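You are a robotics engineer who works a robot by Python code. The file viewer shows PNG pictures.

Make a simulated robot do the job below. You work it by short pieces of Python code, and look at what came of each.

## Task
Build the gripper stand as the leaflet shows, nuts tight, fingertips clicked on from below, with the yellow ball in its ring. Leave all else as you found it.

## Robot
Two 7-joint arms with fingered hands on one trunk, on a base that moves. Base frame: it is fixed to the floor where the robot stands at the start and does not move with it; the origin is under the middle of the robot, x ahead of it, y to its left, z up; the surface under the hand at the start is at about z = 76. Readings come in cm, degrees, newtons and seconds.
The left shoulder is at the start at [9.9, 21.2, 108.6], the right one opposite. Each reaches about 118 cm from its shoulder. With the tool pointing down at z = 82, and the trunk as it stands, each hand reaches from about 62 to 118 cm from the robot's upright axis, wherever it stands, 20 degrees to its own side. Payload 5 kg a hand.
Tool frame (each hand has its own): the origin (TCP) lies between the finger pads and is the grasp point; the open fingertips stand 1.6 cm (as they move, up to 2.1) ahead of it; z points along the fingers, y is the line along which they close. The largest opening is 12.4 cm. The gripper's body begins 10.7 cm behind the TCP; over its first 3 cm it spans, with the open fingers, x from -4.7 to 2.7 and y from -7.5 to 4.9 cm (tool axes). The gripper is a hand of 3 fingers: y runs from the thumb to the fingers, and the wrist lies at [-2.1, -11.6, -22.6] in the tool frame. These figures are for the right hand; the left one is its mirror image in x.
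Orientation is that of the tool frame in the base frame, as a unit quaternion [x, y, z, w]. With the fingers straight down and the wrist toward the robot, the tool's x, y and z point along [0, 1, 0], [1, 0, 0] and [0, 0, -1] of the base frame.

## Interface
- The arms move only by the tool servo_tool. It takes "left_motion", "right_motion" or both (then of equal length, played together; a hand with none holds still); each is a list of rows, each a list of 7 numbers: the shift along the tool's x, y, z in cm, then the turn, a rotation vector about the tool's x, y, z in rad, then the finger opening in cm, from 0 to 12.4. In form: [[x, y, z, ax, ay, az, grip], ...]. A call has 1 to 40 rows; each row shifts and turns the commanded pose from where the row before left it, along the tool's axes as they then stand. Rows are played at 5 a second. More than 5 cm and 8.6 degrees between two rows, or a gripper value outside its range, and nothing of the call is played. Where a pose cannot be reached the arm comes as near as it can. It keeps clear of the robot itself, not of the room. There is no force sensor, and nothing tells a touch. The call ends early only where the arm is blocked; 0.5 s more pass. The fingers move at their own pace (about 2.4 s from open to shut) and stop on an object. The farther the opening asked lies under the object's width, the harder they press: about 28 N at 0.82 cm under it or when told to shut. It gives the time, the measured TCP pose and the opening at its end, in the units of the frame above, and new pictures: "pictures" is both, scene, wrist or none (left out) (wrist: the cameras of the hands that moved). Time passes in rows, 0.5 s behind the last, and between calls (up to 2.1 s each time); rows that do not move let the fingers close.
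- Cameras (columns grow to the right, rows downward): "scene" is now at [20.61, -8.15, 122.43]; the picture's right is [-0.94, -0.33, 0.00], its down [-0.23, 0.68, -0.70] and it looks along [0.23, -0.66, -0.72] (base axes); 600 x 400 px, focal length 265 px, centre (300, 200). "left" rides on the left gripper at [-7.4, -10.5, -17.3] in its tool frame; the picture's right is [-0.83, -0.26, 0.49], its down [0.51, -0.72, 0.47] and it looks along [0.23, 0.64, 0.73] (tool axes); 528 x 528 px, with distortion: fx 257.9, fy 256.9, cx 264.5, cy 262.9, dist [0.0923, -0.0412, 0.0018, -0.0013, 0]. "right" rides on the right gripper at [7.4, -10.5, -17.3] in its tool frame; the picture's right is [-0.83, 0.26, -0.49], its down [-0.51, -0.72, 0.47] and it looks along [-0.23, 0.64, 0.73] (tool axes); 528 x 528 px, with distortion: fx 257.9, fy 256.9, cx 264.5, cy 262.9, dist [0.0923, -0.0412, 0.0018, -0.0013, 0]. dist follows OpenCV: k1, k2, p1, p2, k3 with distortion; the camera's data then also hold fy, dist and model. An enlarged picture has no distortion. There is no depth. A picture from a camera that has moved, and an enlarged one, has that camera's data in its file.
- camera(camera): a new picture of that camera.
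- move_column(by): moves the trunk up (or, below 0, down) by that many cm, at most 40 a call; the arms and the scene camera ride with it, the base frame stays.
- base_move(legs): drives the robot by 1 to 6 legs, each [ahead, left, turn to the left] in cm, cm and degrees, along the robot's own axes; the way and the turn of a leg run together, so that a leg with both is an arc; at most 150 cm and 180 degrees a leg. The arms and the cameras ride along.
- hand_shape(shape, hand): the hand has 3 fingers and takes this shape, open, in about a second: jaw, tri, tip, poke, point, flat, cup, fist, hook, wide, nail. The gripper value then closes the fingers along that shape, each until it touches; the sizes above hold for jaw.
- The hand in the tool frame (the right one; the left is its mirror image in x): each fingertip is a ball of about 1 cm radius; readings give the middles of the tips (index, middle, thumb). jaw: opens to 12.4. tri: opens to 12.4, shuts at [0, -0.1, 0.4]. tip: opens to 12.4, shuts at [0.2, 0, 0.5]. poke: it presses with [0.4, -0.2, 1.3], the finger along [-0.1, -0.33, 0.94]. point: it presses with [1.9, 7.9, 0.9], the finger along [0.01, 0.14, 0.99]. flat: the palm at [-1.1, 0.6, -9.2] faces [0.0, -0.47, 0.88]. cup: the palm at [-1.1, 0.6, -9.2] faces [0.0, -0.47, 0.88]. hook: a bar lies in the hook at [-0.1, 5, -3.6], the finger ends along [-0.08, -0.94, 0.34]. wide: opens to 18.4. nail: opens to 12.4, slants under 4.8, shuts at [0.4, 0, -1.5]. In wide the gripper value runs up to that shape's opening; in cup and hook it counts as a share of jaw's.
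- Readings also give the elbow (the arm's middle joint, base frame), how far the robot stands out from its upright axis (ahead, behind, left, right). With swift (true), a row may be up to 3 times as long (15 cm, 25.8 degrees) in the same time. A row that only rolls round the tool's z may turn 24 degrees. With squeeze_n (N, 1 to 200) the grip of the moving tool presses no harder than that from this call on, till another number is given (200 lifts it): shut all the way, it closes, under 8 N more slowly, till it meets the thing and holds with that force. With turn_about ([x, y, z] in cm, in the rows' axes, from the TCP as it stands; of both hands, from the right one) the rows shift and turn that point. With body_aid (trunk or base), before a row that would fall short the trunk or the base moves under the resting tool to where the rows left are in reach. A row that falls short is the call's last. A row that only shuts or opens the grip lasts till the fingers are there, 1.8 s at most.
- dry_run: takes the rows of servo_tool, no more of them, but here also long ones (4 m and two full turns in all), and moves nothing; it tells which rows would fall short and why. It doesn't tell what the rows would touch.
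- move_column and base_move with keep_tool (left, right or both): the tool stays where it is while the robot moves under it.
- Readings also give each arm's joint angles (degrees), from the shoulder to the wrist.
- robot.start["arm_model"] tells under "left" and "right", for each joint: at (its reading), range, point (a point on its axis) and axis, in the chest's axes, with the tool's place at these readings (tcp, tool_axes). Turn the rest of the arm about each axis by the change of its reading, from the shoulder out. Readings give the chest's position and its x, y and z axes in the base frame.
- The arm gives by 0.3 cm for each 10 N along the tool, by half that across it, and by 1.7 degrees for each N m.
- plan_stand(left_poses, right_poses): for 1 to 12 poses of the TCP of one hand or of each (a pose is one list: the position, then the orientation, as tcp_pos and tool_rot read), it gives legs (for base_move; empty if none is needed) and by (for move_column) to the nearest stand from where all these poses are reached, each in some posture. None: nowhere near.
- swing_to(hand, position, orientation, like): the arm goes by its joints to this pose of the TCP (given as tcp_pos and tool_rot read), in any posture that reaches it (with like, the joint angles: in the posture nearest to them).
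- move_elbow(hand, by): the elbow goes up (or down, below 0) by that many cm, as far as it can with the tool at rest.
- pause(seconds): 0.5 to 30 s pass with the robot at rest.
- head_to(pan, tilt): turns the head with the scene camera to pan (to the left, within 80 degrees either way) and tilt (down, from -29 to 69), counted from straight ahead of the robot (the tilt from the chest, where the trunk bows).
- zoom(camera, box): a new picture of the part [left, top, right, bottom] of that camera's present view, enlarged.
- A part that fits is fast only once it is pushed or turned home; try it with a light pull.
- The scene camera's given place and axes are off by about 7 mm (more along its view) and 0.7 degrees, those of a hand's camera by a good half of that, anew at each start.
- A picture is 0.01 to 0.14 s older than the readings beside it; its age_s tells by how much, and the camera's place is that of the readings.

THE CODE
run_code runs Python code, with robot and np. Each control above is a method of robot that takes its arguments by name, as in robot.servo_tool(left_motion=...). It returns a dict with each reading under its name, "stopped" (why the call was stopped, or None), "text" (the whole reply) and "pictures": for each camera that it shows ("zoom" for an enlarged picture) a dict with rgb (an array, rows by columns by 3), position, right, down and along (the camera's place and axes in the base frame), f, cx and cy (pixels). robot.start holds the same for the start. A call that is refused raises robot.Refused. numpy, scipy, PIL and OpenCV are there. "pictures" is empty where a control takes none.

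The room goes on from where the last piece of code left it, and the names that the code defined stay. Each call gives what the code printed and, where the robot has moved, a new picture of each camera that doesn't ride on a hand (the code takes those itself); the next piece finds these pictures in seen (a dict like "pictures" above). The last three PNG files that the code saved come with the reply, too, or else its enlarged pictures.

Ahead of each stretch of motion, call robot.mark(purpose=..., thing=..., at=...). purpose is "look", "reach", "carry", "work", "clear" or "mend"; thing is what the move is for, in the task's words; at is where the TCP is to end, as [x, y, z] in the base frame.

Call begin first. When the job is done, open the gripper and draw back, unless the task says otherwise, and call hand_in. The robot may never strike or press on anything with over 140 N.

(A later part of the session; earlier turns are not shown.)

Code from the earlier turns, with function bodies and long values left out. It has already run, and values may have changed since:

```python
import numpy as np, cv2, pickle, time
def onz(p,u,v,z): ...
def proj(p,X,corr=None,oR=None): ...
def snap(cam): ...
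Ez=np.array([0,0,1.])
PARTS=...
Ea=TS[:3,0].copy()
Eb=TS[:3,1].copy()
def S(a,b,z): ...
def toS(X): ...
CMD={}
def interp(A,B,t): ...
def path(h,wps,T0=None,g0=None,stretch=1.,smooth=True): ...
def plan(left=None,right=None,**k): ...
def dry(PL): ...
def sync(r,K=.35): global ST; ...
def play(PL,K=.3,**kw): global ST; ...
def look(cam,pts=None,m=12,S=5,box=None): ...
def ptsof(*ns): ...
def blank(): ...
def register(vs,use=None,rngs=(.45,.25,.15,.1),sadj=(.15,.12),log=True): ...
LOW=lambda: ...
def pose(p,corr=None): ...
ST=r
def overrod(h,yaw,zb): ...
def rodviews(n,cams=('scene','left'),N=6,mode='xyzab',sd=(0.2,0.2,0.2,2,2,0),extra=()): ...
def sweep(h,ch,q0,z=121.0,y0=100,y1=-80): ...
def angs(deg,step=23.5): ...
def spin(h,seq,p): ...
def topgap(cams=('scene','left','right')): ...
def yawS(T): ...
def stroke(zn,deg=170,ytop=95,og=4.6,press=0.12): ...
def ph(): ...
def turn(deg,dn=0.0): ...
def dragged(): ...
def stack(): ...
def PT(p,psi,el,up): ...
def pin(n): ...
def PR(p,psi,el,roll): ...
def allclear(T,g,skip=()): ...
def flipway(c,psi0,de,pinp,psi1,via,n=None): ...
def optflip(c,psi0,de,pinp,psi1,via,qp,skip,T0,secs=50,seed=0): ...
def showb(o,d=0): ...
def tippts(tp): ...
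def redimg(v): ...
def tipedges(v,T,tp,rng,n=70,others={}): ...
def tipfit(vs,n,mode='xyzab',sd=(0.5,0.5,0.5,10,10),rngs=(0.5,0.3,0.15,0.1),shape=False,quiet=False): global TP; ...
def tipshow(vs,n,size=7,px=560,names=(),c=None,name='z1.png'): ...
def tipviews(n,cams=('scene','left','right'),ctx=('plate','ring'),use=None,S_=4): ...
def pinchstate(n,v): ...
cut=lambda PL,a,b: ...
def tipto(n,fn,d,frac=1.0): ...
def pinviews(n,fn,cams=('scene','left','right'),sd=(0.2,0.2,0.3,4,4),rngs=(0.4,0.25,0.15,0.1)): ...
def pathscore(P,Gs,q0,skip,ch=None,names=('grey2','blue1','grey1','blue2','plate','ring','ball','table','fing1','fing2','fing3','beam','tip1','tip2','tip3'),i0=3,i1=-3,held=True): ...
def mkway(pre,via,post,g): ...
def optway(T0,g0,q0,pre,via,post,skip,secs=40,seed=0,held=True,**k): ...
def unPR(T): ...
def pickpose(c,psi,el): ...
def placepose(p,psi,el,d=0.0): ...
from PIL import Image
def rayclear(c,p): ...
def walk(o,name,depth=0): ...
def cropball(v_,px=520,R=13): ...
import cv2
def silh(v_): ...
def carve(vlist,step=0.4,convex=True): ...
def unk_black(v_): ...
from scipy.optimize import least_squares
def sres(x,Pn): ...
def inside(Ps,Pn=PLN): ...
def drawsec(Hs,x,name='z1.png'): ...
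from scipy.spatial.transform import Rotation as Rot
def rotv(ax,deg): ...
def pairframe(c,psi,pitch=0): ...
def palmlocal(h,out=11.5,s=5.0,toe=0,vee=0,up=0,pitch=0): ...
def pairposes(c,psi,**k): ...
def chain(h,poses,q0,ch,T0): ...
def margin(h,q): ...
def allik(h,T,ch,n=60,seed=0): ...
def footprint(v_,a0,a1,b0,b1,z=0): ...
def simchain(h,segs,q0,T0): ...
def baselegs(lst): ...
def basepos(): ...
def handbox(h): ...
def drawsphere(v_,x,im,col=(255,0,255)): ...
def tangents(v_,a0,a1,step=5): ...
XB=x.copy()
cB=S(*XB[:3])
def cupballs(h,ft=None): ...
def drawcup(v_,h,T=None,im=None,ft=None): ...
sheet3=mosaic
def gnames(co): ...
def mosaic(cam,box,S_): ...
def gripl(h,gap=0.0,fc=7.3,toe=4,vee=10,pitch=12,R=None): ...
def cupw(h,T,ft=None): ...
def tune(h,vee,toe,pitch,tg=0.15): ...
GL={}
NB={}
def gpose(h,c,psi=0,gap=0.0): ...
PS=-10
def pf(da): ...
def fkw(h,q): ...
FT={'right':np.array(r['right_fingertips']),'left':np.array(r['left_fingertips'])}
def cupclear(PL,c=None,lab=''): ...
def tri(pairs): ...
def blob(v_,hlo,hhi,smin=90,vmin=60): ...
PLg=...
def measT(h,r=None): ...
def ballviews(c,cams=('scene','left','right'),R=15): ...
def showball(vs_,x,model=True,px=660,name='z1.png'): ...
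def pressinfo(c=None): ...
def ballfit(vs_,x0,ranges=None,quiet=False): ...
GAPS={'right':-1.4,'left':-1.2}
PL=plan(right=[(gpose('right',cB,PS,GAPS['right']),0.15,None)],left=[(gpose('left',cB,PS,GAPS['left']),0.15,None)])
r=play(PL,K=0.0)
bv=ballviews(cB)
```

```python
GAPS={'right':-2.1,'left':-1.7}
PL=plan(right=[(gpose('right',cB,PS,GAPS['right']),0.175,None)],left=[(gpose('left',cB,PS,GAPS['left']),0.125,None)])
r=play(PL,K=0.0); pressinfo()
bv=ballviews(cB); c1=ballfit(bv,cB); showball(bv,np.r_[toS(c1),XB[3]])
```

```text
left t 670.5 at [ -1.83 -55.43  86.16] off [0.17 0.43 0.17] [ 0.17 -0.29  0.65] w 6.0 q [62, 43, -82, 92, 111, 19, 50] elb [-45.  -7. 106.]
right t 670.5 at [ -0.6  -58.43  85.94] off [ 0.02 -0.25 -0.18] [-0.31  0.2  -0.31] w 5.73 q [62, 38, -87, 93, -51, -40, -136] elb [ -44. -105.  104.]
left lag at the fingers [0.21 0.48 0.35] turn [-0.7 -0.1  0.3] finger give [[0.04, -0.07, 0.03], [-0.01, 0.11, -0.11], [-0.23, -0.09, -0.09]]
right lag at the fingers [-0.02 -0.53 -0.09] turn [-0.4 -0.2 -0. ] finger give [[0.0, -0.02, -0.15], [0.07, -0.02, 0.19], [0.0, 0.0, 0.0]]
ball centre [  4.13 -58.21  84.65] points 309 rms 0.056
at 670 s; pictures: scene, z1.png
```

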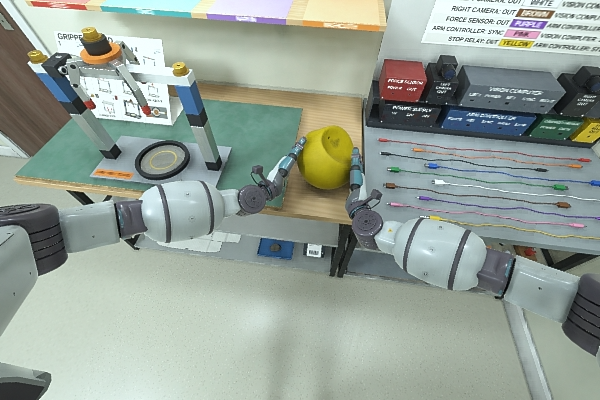

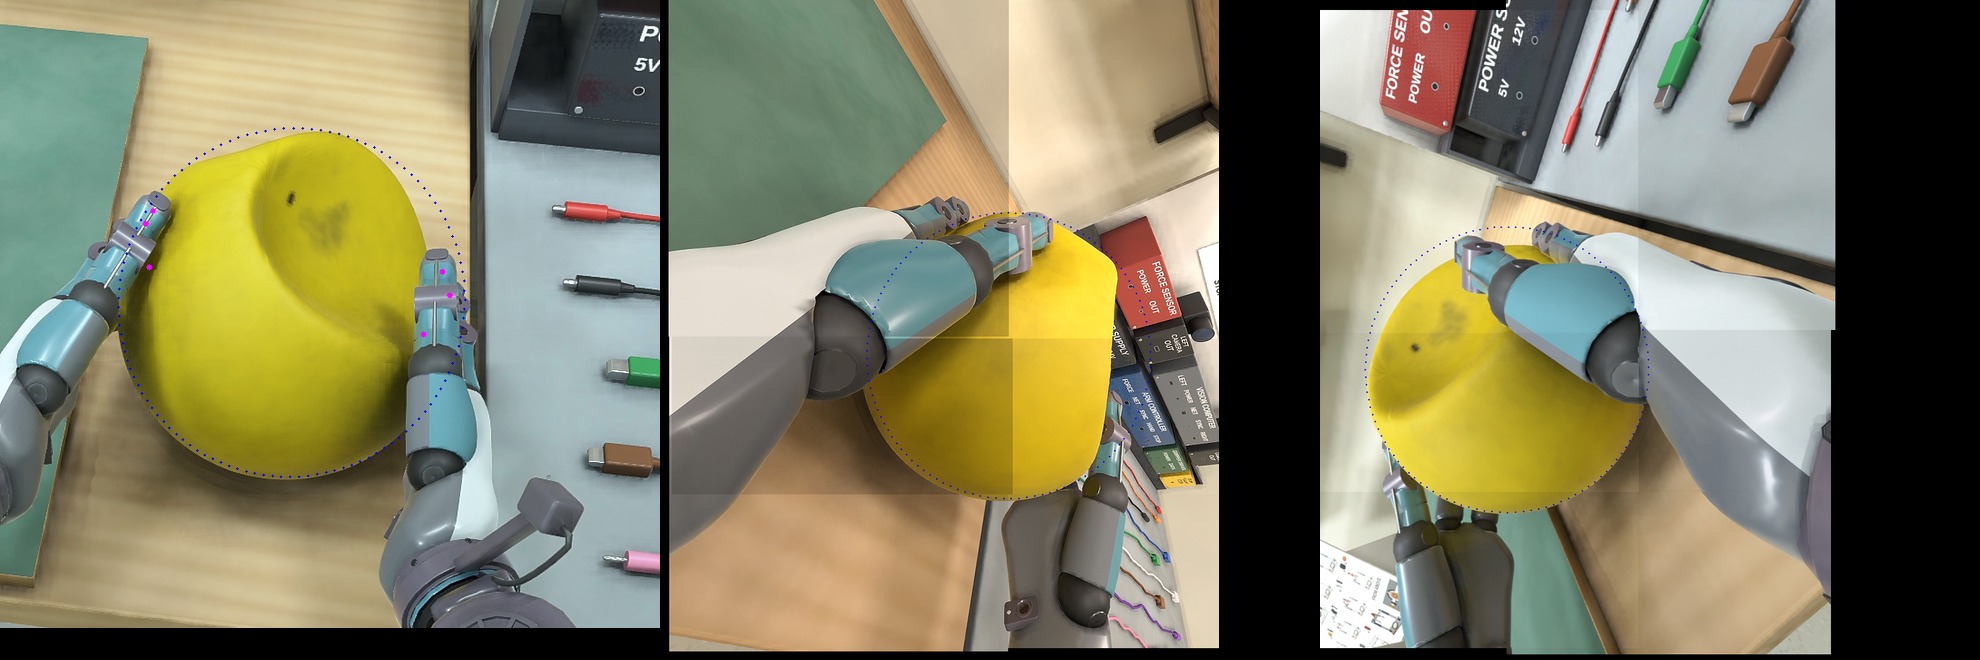

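```python
GAPS={'right':-2.4,'left':-1.9}
def both(wps):
    """wps: (centre, psi, cm a row); both hands move as one"""
    n_=[]; Bs=[]; P={'left':[],'right':[]}
    Bp,_=path('right',[(pairframe(c_,ps_),v_,None,3.0) for c_,ps_,v_ in wps],T0=PAIR[0],g0=12.4)
    for B_ in Bp:
        for h in P: P[h].append(B_@REL[h])
    return {h:(P[h],[12.4]*len(Bp)) for h in P},Bp[-1]
PAIR=[pairframe(cB,PS)]; REL={h:np.linalg.inv(PAIR[0])@gpose(h,cB,PS,GAPS[h]) for h in GAPS}
PL,Bn=both([(cB+0.8*Ez,PS,0.4),(cB+2.5*Ez,PS,0.7)])
for h in PL: PL[h]=([interp(CMD[h],PAIR[0]@REL[h],0.5),PAIR[0]@REL[h]]+PL[h][0],[12.4,12.4]+PL[h][1])
robot.mark(purpose='carry',thing='yellow ball to its ring',at=[round(float(x_),1) for x_ in (pairframe(S(0,0,XB[2]+3),0)@REL['right'])[:3,3]])
r=play(PL,K=0.0); PAIR[0]=Bn; pressinfo()
bv=ballviews(cB+2.5*Ez); c1=ballfit(bv,cB+2.4*Ez); showball(bv,np.r_[toS(c1),XB[3]])
```

```text
left t 672.7 at [ -1.83 -55.72  88.54] off [0.21 0.33 0.05] [ 0.19 -0.17  0.99] w 5.72 q [64, 44, -84, 94, 119, 20, 45] elb [-45.  -6. 109.]
right t 672.7 at [ -0.57 -57.99  88.37] off [ 0.   -0.11 -0.25] [-0.13  0.39 -0.54] w 6.02 q [64, 39, -88, 96, -47, -42, -139] elb [ -44. -106.  106.]
left lag at the fingers [0.2  0.42 0.22] turn [-1.  -0.2  0.2] finger give [[0.04, -0.07, 0.03], [0.01, 0.22, -0.2], [-0.01, 0.09, -0.23]]
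right lag at the fingers [-0.09 -0.4  -0.2 ] turn [-0.6 -0.1  0.2] finger give [[0.15, 0.01, -0.17], [0.02, 0.14, 0.1], [0.0, 0.0, 0.0]]
ball centre [  3.97 -57.99  86.87] points 315 rms 0.052
at 673 s; pictures: scene, z1.png
```

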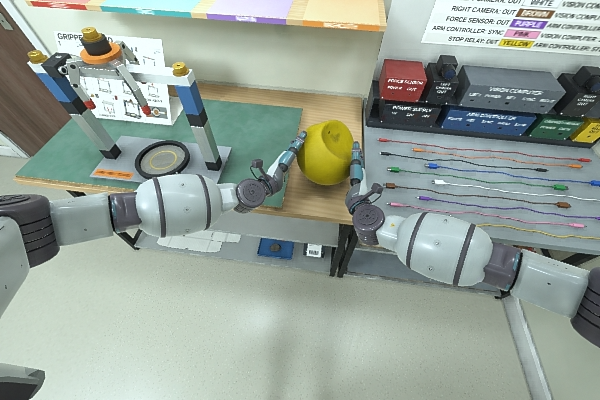

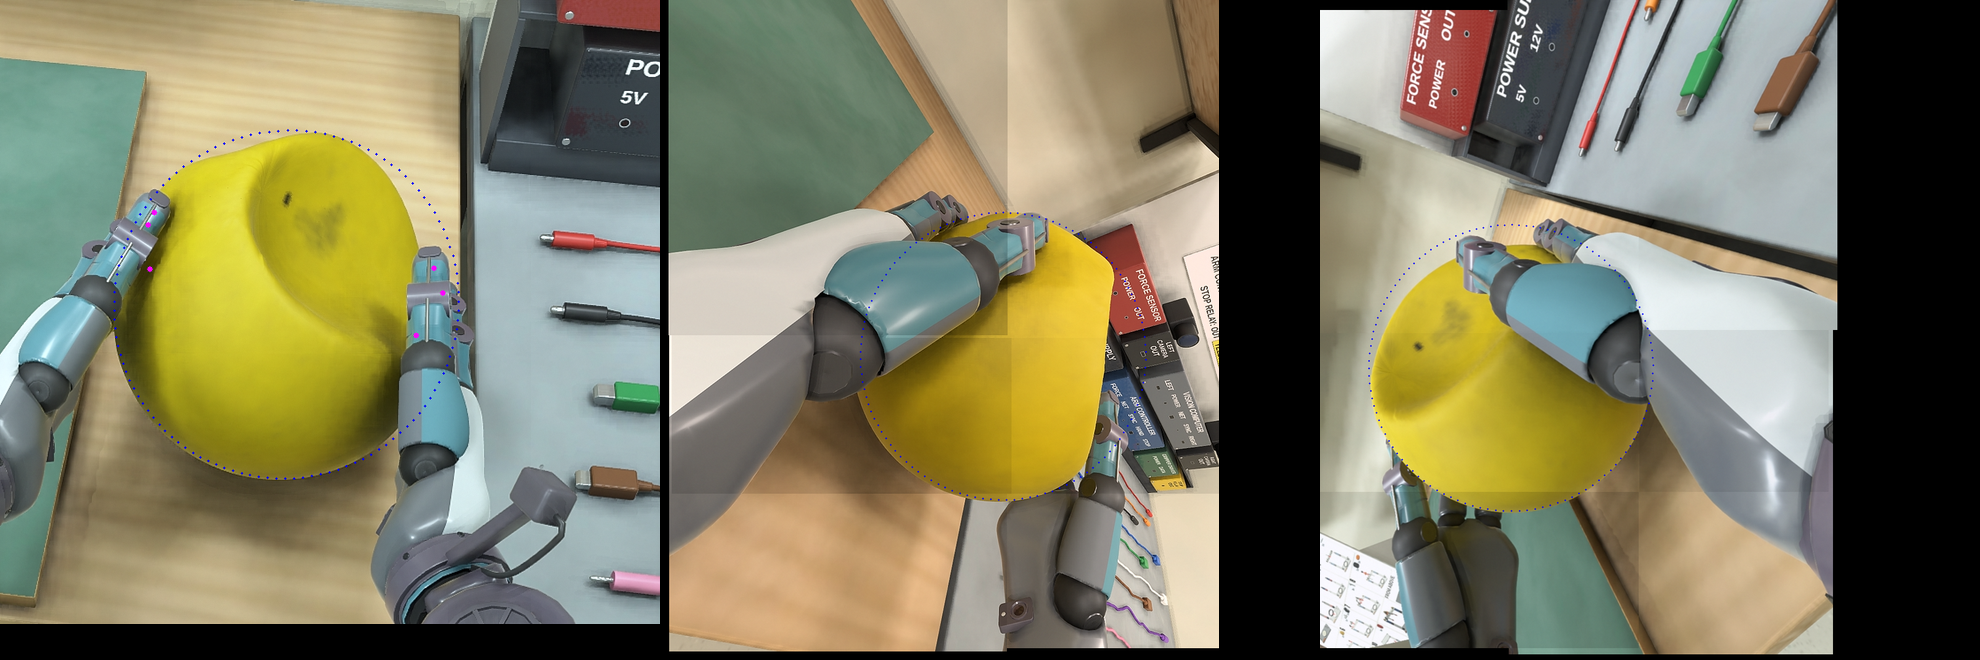

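```python
def inpair(c):
    M=[measT(h)@np.linalg.inv(REL[h]) for h in ('left','right')]
    return np.mean([np.linalg.inv(M_)[:3,:3]@c+np.linalg.inv(M_)[:3,3] for M_ in M],0)
print('ball in the hands',inpair(c1).round(2))
GAPS={'right':-2.65,'left':-2.15}; REL={h:np.linalg.inv(pairframe(cB,PS))@gpose(h,cB,PS,GAPS[h]) for h in GAPS}
cM=S(-6,XB[1],90.7)
PL,Bn=both([(S(2.5,XB[1],89.8),PS+1,1.2),(cM,0,1.6)])
cupclear(PL,c=S(50,0,0)); dry(PL)
r=play(PL,K=0.0); PAIR[0]=Bn; pressinfo()
bv=ballviews(cM); c1=ballfit(bv,cM-0.2*Ez); print('ball in the hands',inpair(c1).round(2)); showball(bv,np.r_[toS(c1),XB[3]])
```

```text
ball in the hands [-0.35 -0.09 -0.2 ]
left 10 rows; ball 94.3@0 low 82.7 post 19.1 margin 28 |J6| 20 [ 64.  48. -93. 115. 136.  45.  26.]
right 10 rows; ball 102.1@0 low 81.1 post 42.1 margin 31 |J6| 37 [  63.   48.  -90.  110.  -51.  -37. -139.]
10 rows; every row is in reach
left t 675.3 at [-12.23 -56.98  92.1 ] off [ 0.18  0.43 -0.  ] [ 0.34 -0.37  0.97] w 5.79 q [64, 48, -92, 115, 136, 46, 26] elb [-47.  -3. 109.]
right t 675.3 at [-10.52 -58.76  91.82] off [ 0.14 -0.3  -0.41] [-0.62  0.86 -1.04] w 5.89 q [62, 48, -89, 111, -49, -38, -141] elb [ -48. -112.  109.]
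left lag at the fingers [0.17 0.5  0.21] turn [-1.  -0.1  0.5] finger give [[0.09, -0.13, 0.16], [-0.02, 0.03, 0.02], [-0.01, 0.09, -0.23]]
right lag at the fingers [-0.04 -0.69 -0.35] turn [-1.3 -0.4  0.4] finger give [[0.15, 0.01, -0.17], [0.04, -0.04, 0.23], [0.0, 0.0, 0.0]]
ball centre [ -6.13 -58.09  90.39] points 270 rms 0.052
ball in the hands [-0.37 -0.06 -0.18]
at 676 s; pictures: scene, z1.png
```

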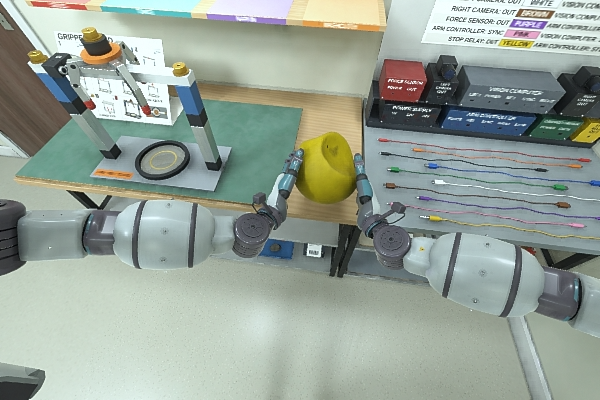

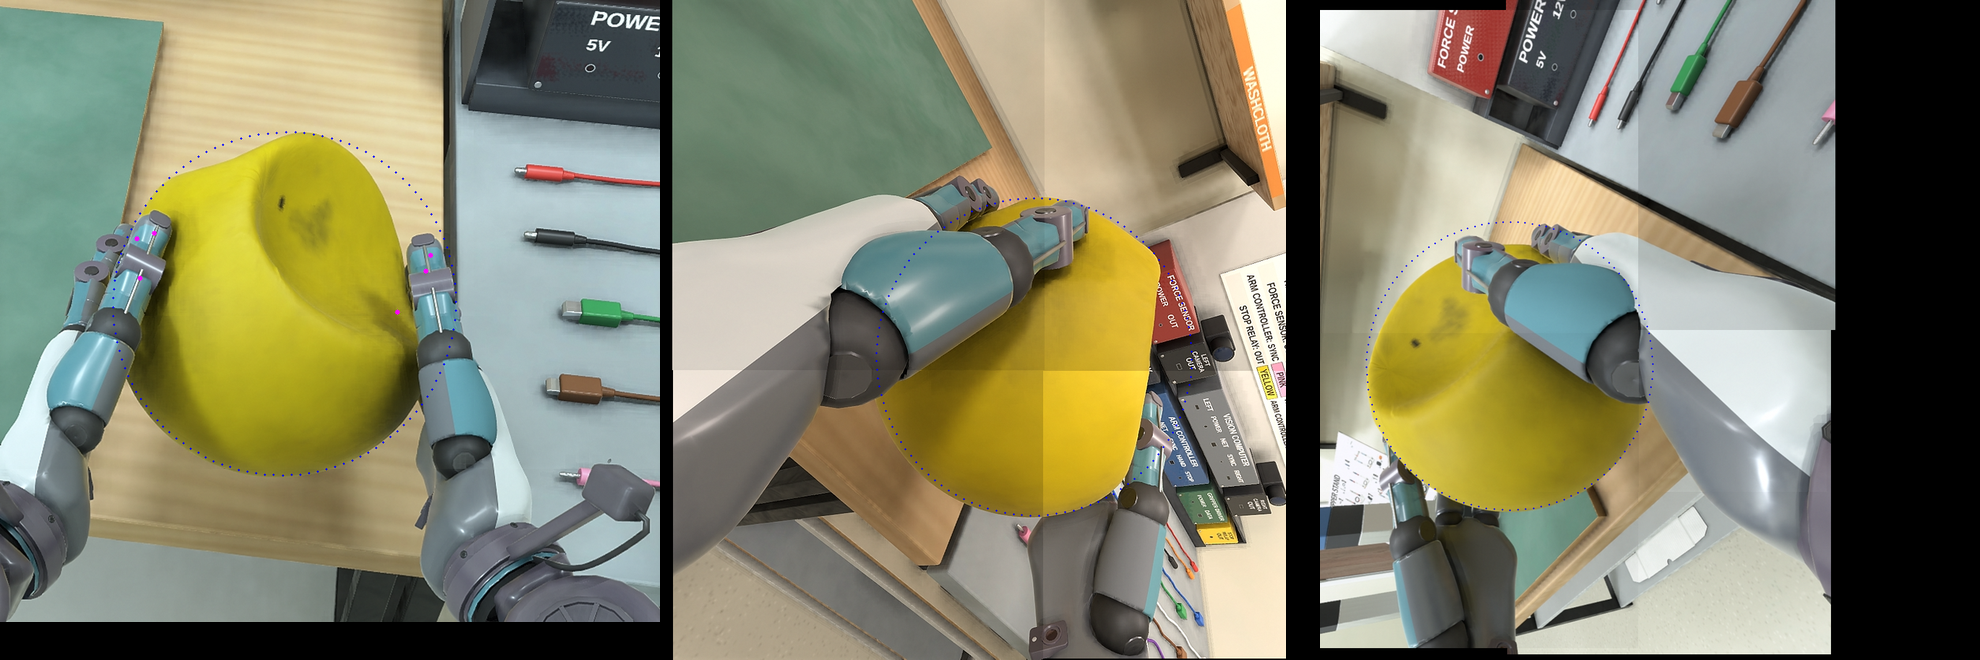

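```python
def baseT(r=None):
    r=ST if r is None else r; x_,y_,h_=r['robot x, y, heading']; T=np.eye(4); T[:3,:3]=rotv([0,0,1],h_); T[:2,3]=x_,y_; return T
M0={h:measT(h) for h in ('left','right')}; C0={h:CMD[h].copy() for h in ('left','right')}; B0=baseT(); q_before={h:ST[h+'_joint angles'] for h in M0}
r=robot.base_move(legs=baselegs([(-10.7,0),(0,58.1),(5.5,0)]))
sync(r,1.0); dB=baseT(r)@np.linalg.inv(B0)
print(r['stopped'],r['clock'],basepos(),r['robot x, y, heading'][2])
for h in ('left','right'):
    CMD[h]=dB@C0[h]; print(h,np.round(np.array(r[h+'_joint angles'])-q_before[h],1),np.round(toS(measT(h,r)[:3,3])-toS((dB@M0[h])[:3,3]),2))
PAIR[0]=dB@PAIR[0]; pressinfo()
cg=(dB@np.r_[c1,1])[:3]
bv=ballviews(cg,R=20); c1=ballfit(bv,cg); print('ball in the hands',inpair(c1).round(2)); showball(bv,np.r_[toS(c1),XB[3]])
```

```text
None 699.6 [-81.57   0.58] -15.5
left [-0.1 -0.1  0.   0.  -0.1  0.4  0. ] [0.07 0.06 0.06]
right [-0.3  0.   0.3 -0.2 -1.1  0.2  0.8] [-0.01  0.06  0.15]
left lag at the fingers [0.18 0.61 0.28] turn [-1.4 -0.3  0.5] finger give [[0.12, -0.04, 0.12], [0.05, 0.13, 0.05], [-0.06, -0.13, -0.16]]
right lag at the fingers [ 0.   -0.58 -0.2 ] turn [-0.9 -0.   0.2] finger give [[0.15, 0.01, -0.17], [0.05, 0.11, 0.13], [0.0, 0.0, 0.0]]
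ball centre [-11.45  -0.79  90.53] points 271 rms 0.061
ball in the hands [-0.28  0.1  -0.17]
at 700 s; pictures: scene, z1.png
```

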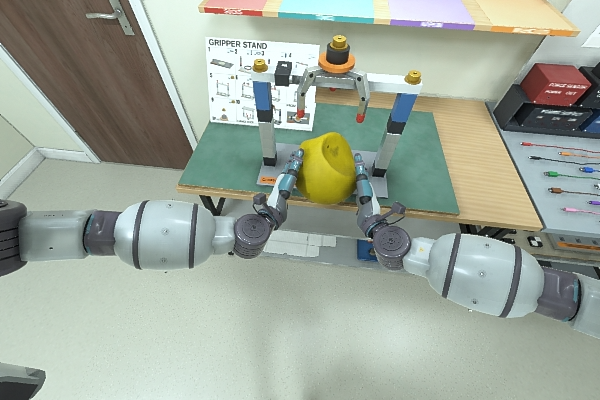

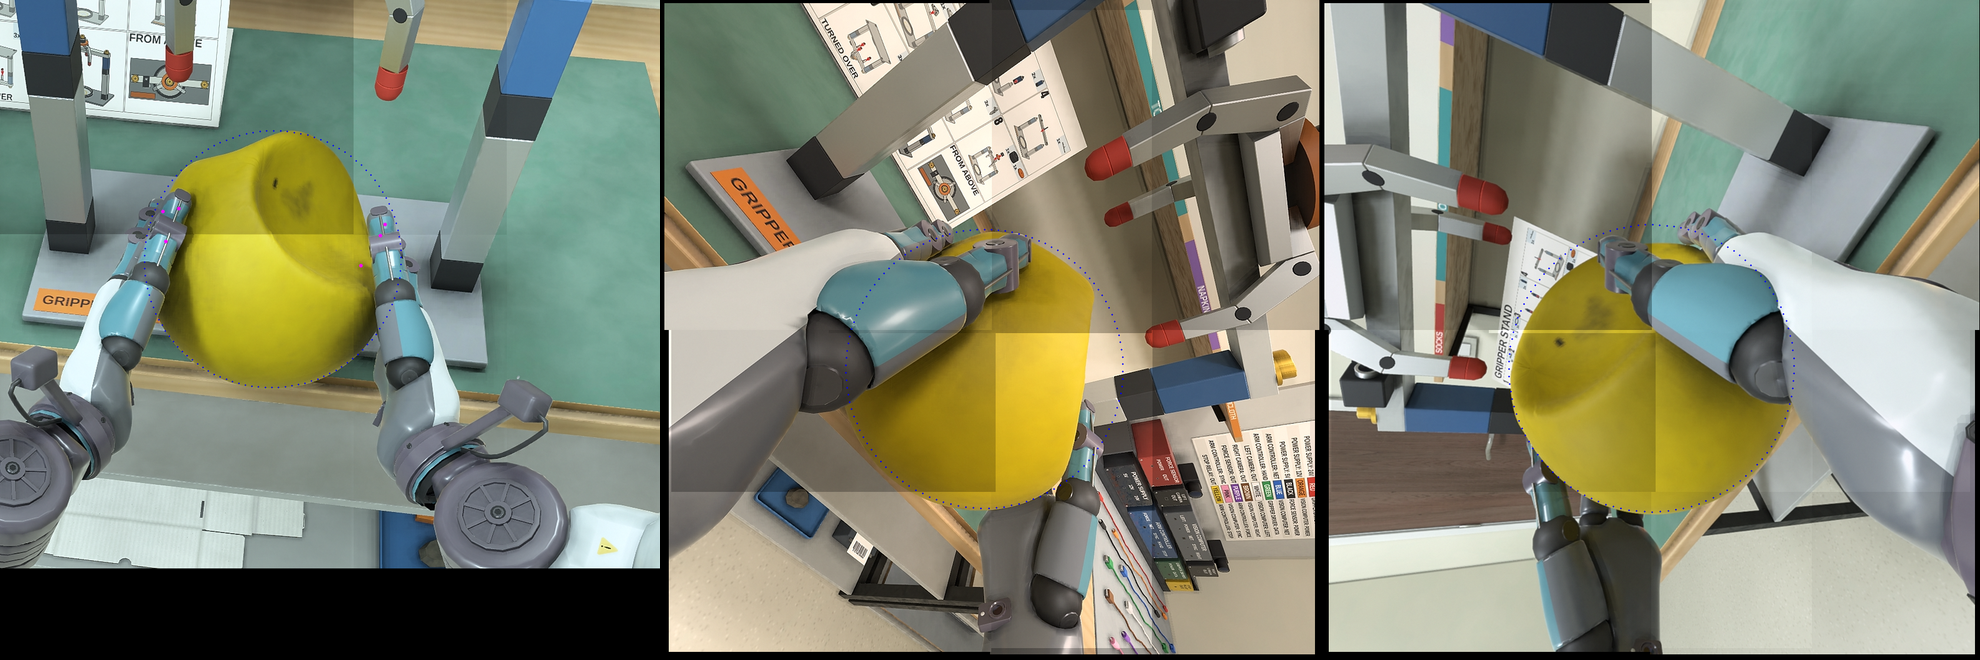

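```python
vst=look('scene',np.array([S(a_,b_,z_) for a_ in (-12,12) for b_ in (-26,26) for z_ in (77,112)]),m=3)
register([vst],use=[n for n in LOW() if n!='ring'] if isinstance(LOW()[0],str) else LOW())
cr=PARTS['ring'][1][:3,3].copy(); print('ring',toS(cr).round(2))
c2=ballfit([vst]+bv[1:],c1)
off_=c1-PAIR[0][:3,3]; print('ball - pair',np.round([off_@Ea,off_@Eb,off_[2]],2), 'pair heading',np.degrees(np.arctan2(PAIR[0][:3,0]@Eb,PAIR[0][:3,0]@Ea)))
tg=np.r_[cr[:2],0]
PLi,Bn=both([(np.r_[(c1*0.45+tg*0.55)[:2]+0.2*Eb[:2],90.5]-off_,0,1.8),(np.r_[cr[:2],90.2]-off_,0,1.5),(np.r_[cr[:2],89.3]-off_,0,0.5)])
cupclear(PLi,c=S(50,0,0)); dry(PLi)
tipsz=np.vstack([ptsof(n) for n in ('tip1','tip2','tip3','fing1','fing2','fing3')])
print('ball to the hanging tips',min((np.linalg.norm(tipsz-(T@np.linalg.inv(REL['right']))[:3,3]-off_,axis=1)-XB[3]).min() for T in PLi['right'][0]).round(1),
      'hands to tips',min((np.linalg.norm(cupw(h,T)[0][:,None]-tipsz[None],axis=2)-cupw(h,T)[1][:,None]).min() for h in PLi for T in PLi[h][0]).round(1))
blank()
```

```text
fit: {0: (51, 0.007)}
adj [[-0.04, 0.01, 0.07, 0.01, 0.0, -0.01]]
ring [-0.05 -0.06 78.5 ]
ball centre [-11.46  -0.75  90.48] points 278 rms 0.048
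ball - pair [-0.01  0.13 -0.17] pair heading -0.8999999999999929
left 11 rows; ball 86.5@10 low 84.9 post 6.4 margin 26 |J6| 35 [ 68.  43. -90. 100. 137.  35.  31.]
right 11 rows; ball 84.2@10 low 83.3 post 5.7 margin 33 |J6| 26 [  66.   41.  -85.   94.  -54.  -26. -132.]
11 rows; every row is in reach
ball to the hanging tips 5.3 hands to tips 6.4
at 700 s; pictures: scene
```

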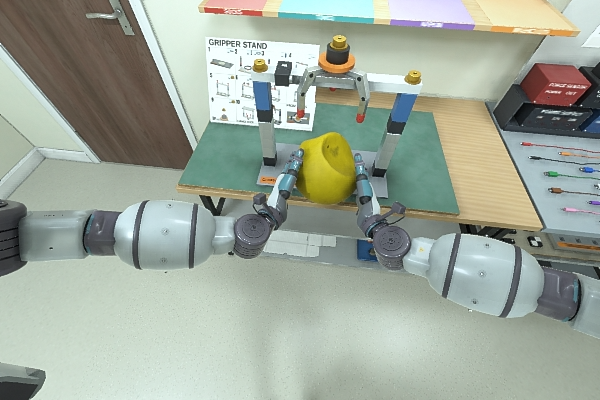

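```python
r=play(PLi,K=0.0); PAIR[0]=Bn; pressinfo()
cg=np.r_[cr[:2],89.3]
bv=ballviews(cg,R=22)
try: register(bv,use=LOW())
except Exception as ex: print(ex)
c1=ballfit(bv,cg); c1s=ballfit(bv[:1],np.r_[c1[:2],c1[2]]); print('ball in the hands',inpair(c1).round(2),'off the ring',np.round([(c1-cr)@Ea,(c1-cr)@Eb],2)); showball(bv,np.r_[toS(c1),XB[3]])
```

```text
left t 703.1 at [-6.09  0.77 90.77] off [ 0.37  0.39 -0.11] [ 0.47 -0.21  1.4 ] w 5.81 q [68, 43, -90, 100, 138, 36, 30] elb [-48.  51. 110.]
right t 703.1 at [-4.24 -0.96 90.64] off [ 0.46 -0.28 -0.36] [-0.4   0.25 -0.89] w 5.71 q [66, 41, -85, 94, -53, -27, -133] elb [-49. -50. 108.]
left lag at the fingers [0.28 0.51 0.11] turn [-1.4 -0.1  0.4] finger give [[0.14, -0.15, 0.11], [0.08, 0.12, 0.03], [-0.1, 0.01, -0.25]]
right lag at the fingers [ 0.34 -0.64 -0.27] turn [-1.  -0.1 -0. ] finger give [[0.15, 0.01, -0.17], [0.08, 0.05, 0.1], [0.0, 0.0, 0.0]]
fit: {0: (138, 0.023), 1: (47, 0.016), 2: (53, 0.03)}
adj [[-0.01, -0.01, 0.06, 0.02, 0.0, 0.0], [0.15, -0.05, 0.13, -0.03, -0.06, 0.04], [0.07, 0.07, -0.13, 0.05, 0.03, -0.01]]
ball centre [-0.01 -0.27 89.18] points 327 rms 0.048
ball centre [ 1.   -0.09 88.17] points 88 rms 0.036
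ball in the hands [-0.47 -0.04 -0.15] off the ring [ 0.03 -0.22]
at 703 s; pictures: scene, z1.png
```

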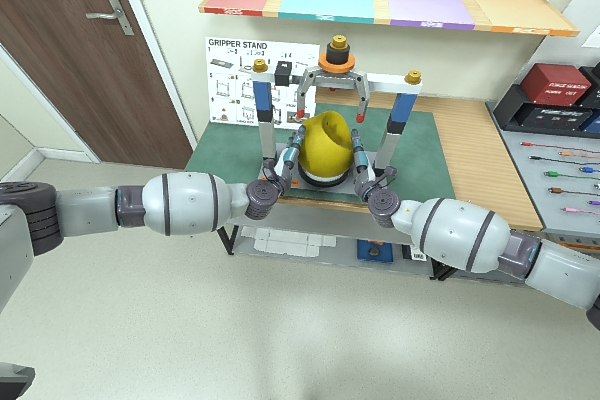

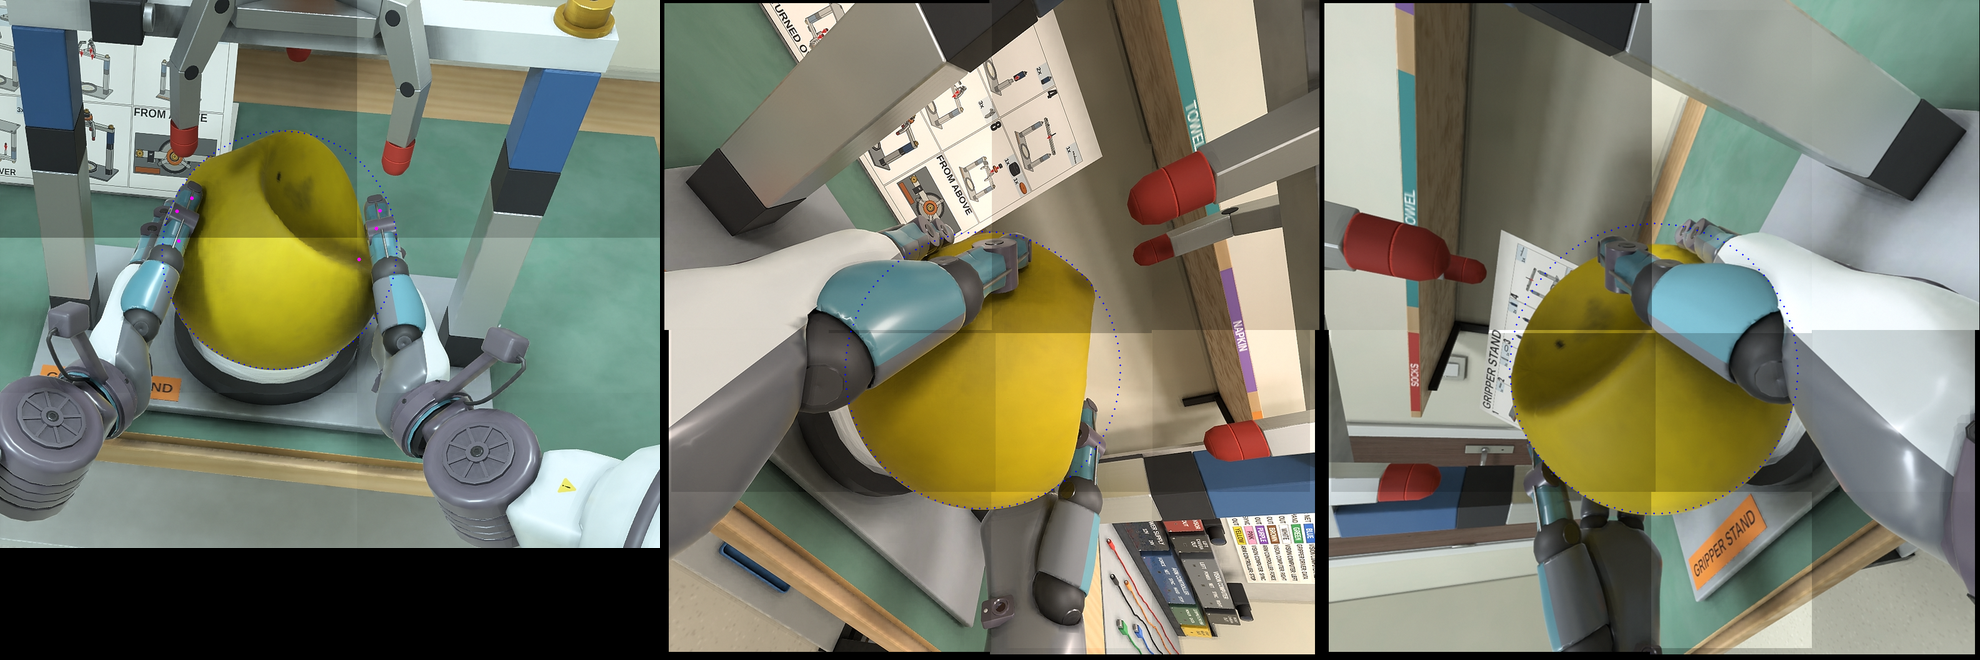

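```python
cp=PAIR[0][:3,3].copy(); d_=np.r_[(cr-c1)[:2],0]
PL,Bn=both([(cp+d_-0.7*Ez,0,0.4),(cp+d_-(c1[2]-87.5)*Ez,0,0.25)])
r=play(PL,K=0.0); PAIR[0]=Bn; pressinfo()
cg=np.r_[cr[:2],87.6]
bv=ballviews(cg,R=22); register(bv,use=LOW())
c1=ballfit(bv,cg); print('ball in the hands',inpair(c1).round(2),'off the ring',np.round([(c1-cr)@Ea,(c1-cr)@Eb],2)); showball(bv,np.r_[toS(c1),XB[3]])
```

```text
left t 705.1 at [-6.26  1.08 89.28] off [0.23 0.49 0.09] [ 0.42 -0.46  1.31] w 5.29 q [66, 42, -89, 98, 135, 36, 32] elb [-48.  51. 108.]
right t 705.1 at [-4.3  -0.6  89.07] off [ 0.43 -0.14 -0.25] [-0.63  0.26 -0.85] w 6.0 q [64, 40, -84, 92, -56, -26, -132] elb [-49. -49. 107.]
left lag at the fingers [0.18 0.61 0.32] turn [-1.3 -0.2  0.6] finger give [[-0.02, 0.2, -0.47], [0.02, 0.27, -0.41], [-0.05, 0.06, -0.28]]
right lag at the fingers [ 0.32 -0.5  -0.13] turn [-1.  -0.3 -0.1] finger give [[-0.01, -0.2, 0.01], [0.06, -0.01, 0.3], [0.0, 0.0, 0.0]]
fit: {0: (133, 0.022), 1: (51, 0.021), 2: (55, 0.021)}
adj [[0.0, -0.01, 0.07, 0.02, -0.0, -0.01], [0.01, -0.22, 0.07, -0.07, -0.02, -0.02], [0.01, 0.02, -0.11, 0.03, 0.04, -0.01]]
ball centre [-0.2   0.17 87.71] points 321 rms 0.052
ball in the hands [-0.55  0.06 -0.1 ] off the ring [-0.15  0.22]
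at 706 s; pictures: scene, z1.png
```

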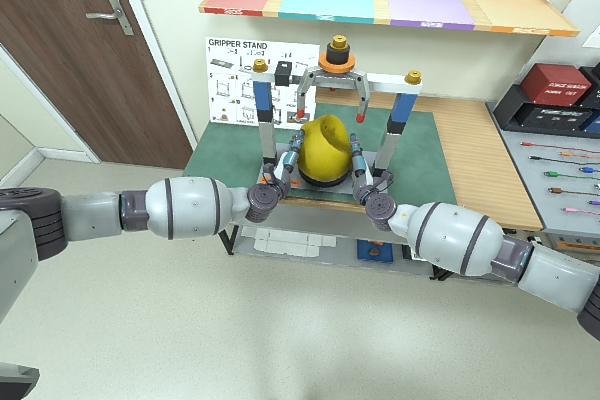

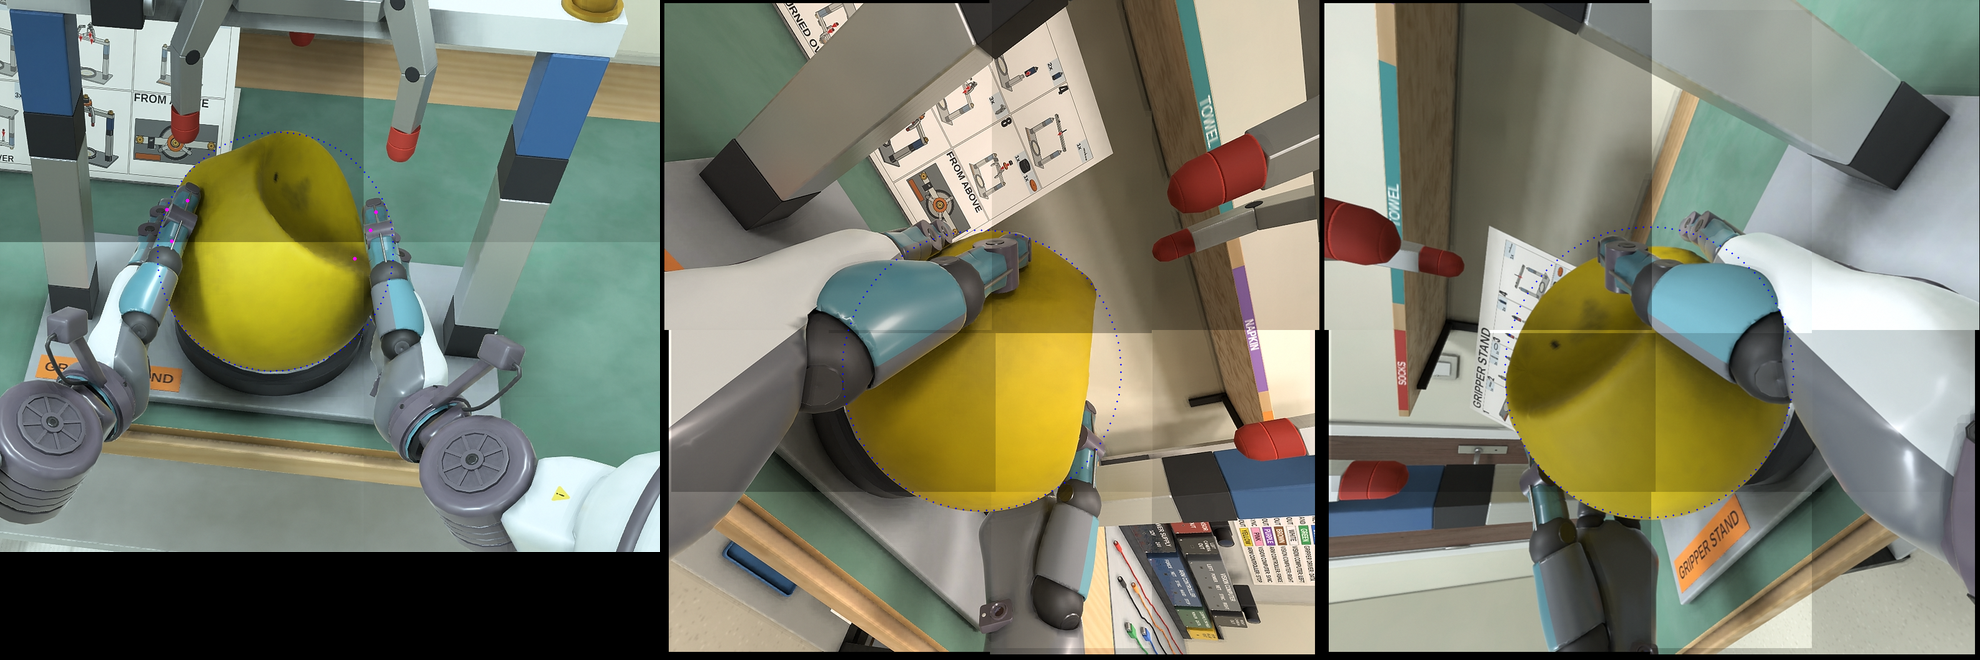

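```python
cp=PAIR[0][:3,3].copy()
To={h:gpose(h,cp,0,0.6) for h in ('left','right')}
robot.mark(purpose='clear',thing='yellow ball, now in its ring',at=[round(float(x_),1) for x_ in gpose('right',cp-22*Ea+4*Ez,0,1.5)[:3,3]])
PL=plan(right=[(gpose('right',cp,0,-1.2),0.36,None),(To['right'],0.6,None)],left=[(gpose('left',cp,0,-0.9),0.31,None),(To['left'],0.5,None)])
cupclear(PL,c=S(50,0,0))
r=play(PL,K=0.0); pressinfo()
bv=ballviews(cg,R=22); register(bv,use=LOW())
c1=ballfit(bv,cg); print('off the ring',np.round([(c1-cr)@Ea,(c1-cr)@Eb],2)); showball(bv,np.r_[toS(c1),XB[3]])
```

```text
left 10 rows; ball 85.1@0 low 83.2 post 3.5 margin 30 |J6| 33 [ 66.  45. -88.  98. 132.  33.  35.]
right 10 rows; ball 82.7@0 low 81.6 post 3.1 margin 42 |J6| 23 [  63.   42.  -82.   92.  -62.  -23. -126.]
left t 708.2 at [-6.18  3.58 89.12] off [ 0.31  0.24 -0.07] [ 0.3  -0.08  0.2 ] w 5.82 q [66, 45, -87, 98, 132, 32, 35] elb [-49.  52. 109.]
right t 708.2 at [-4.5  -3.58 89.31] off [ 0.24  0.13 -0.01] [-0.15  0.29  0.22] w 6.0 q [62, 42, -82, 92, -62, -23, -126] elb [-51. -51. 107.]
left lag at the fingers [0.4  0.23 0.1 ] turn [-0.3  0.2  0.2] finger give [[0.16, -0.02, 0.04], [0.16, 0.11, 0.06], [-0.03, -0.03, -0.06]]
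right lag at the fingers [ 0.27 -0.08  0.04] turn [ 0.1 -0.3  0.2] finger give [[0.06, -0.03, -0.13], [0.11, 0.0, 0.08], [0.0, 0.0, 0.0]]
fit: {0: (163, 0.034), 1: (73, 0.023), 2: (65, 0.032)}
adj [[-0.01, -0.01, 0.03, 0.01, -0.01, -0.01], [0.11, -0.18, 0.01, -0.02, -0.04, 0.01], [0.01, 0.1, -0.09, 0.03, 0.02, 0.02]]
ball centre [-0.2   0.17 87.56] points 304 rms 0.051
off the ring [-0.16  0.23]
at 708 s; pictures: scene, z1.png
```

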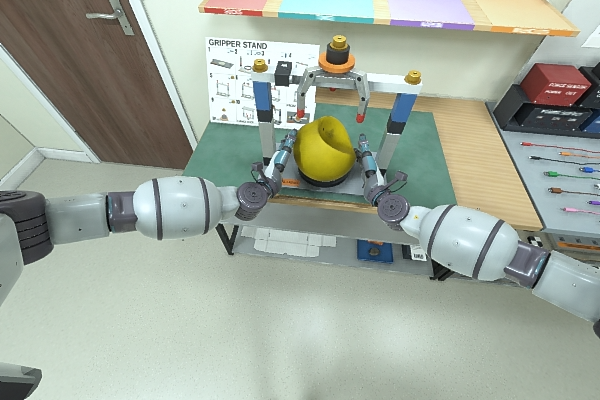

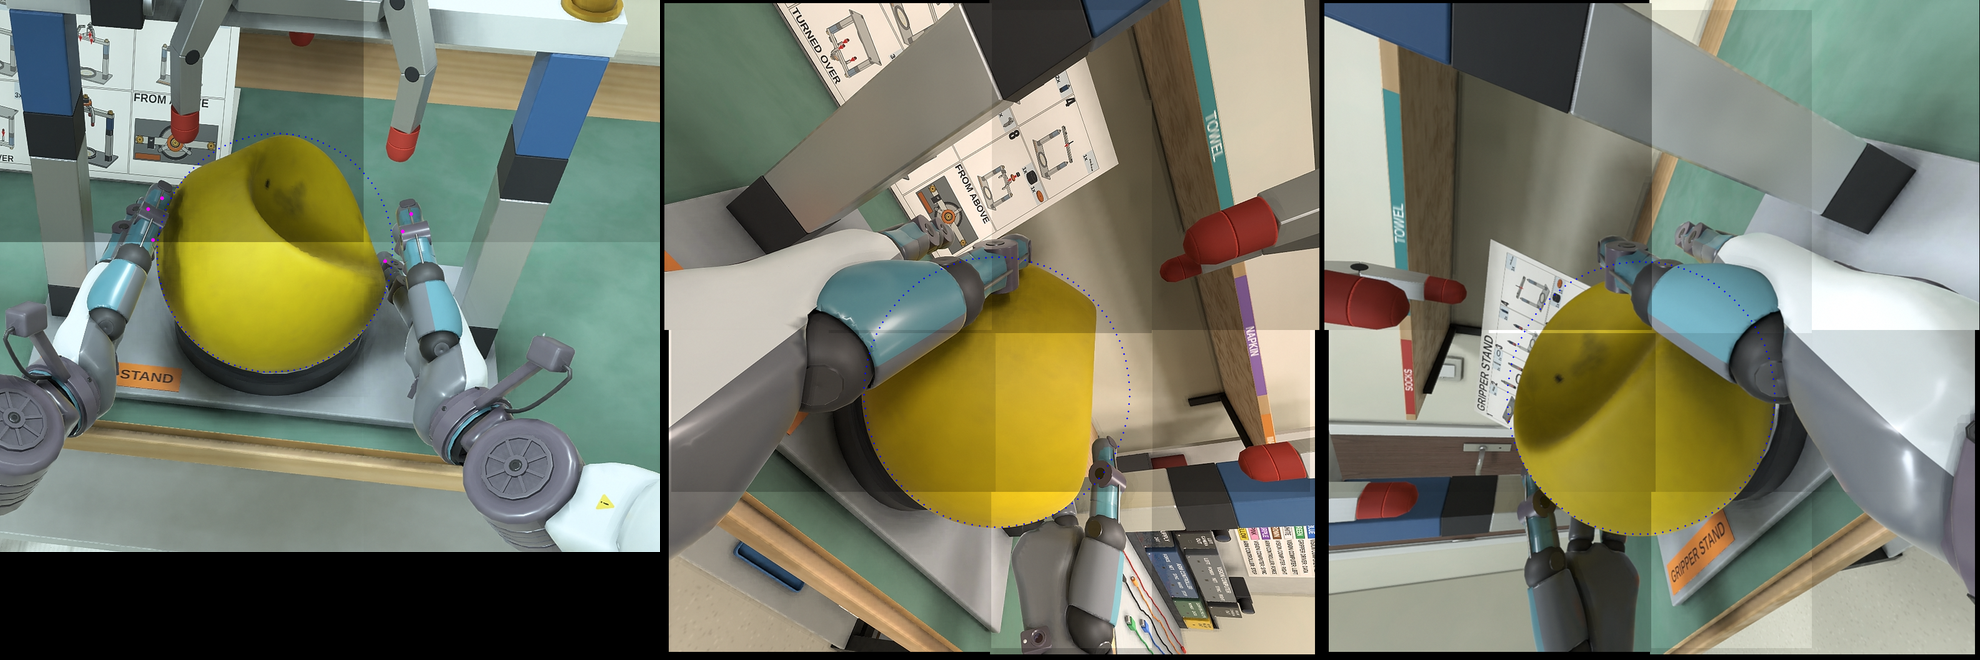

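```python
W_={h:[(gpose(h,cp-3*Ea+0.3*Ez,0,1.3),1.5,None),(gpose(h,cp-9*Ea+1.5*Ez,0,2.5),2.5,None),(gpose(h,cp-21*Ea+6*Ez,0,7),3.0,None)] for h in ('left','right')}
PL=plan(**W_); cupclear(PL,c=c1); dry(PL)
r=play(PL,K=0.0)
whole=np.array([S(a_,b_,z_) for a_ in (-13,13) for b_ in (-27,27) for z_ in (77,127)])
fv=[look('scene',whole,m=3)]
pl=snap('left'); pr_=snap('right')
Image.fromarray(fv[0]['rgb']).save('z1.png')
sheet3([np.ascontiguousarray(pl['rgb']).astype(np.uint8),np.ascontiguousarray(pr_['rgb']).astype(np.uint8)],px=800,name='z2.png')
```

```text
left 12 rows; ball 0.4@0 low 83.2 post 2.9 margin 16 |J6| 33 [ 57.  65. -91. 128. 127.  45.  31.]
right 12 rows; ball 0.7@0 low 81.6 post 2.9 margin 20 |J6| 24 [  55.   64.  -86.  124.  -61.  -36. -134.]
12 rows; every row is in reach
left t 711.1 at [-27.19   9.83  95.3 ] off [0.29 0.07 0.11] [ 0.36 -0.12  0.13] w 5.82 q [58, 65, -92, 129, 128, 45, 30] elb [-61.  63. 115.]
right t 711.1 at [-25.39  -9.93  95.18] off [ 0.35  0.15 -0.14] [-0.16  0.07  0.2 ] w 6.0 q [56, 64, -87, 124, -60, -35, -134] elb [-63. -62. 114.]
at 711 s; pictures: scene, z1.png, z2.png
```

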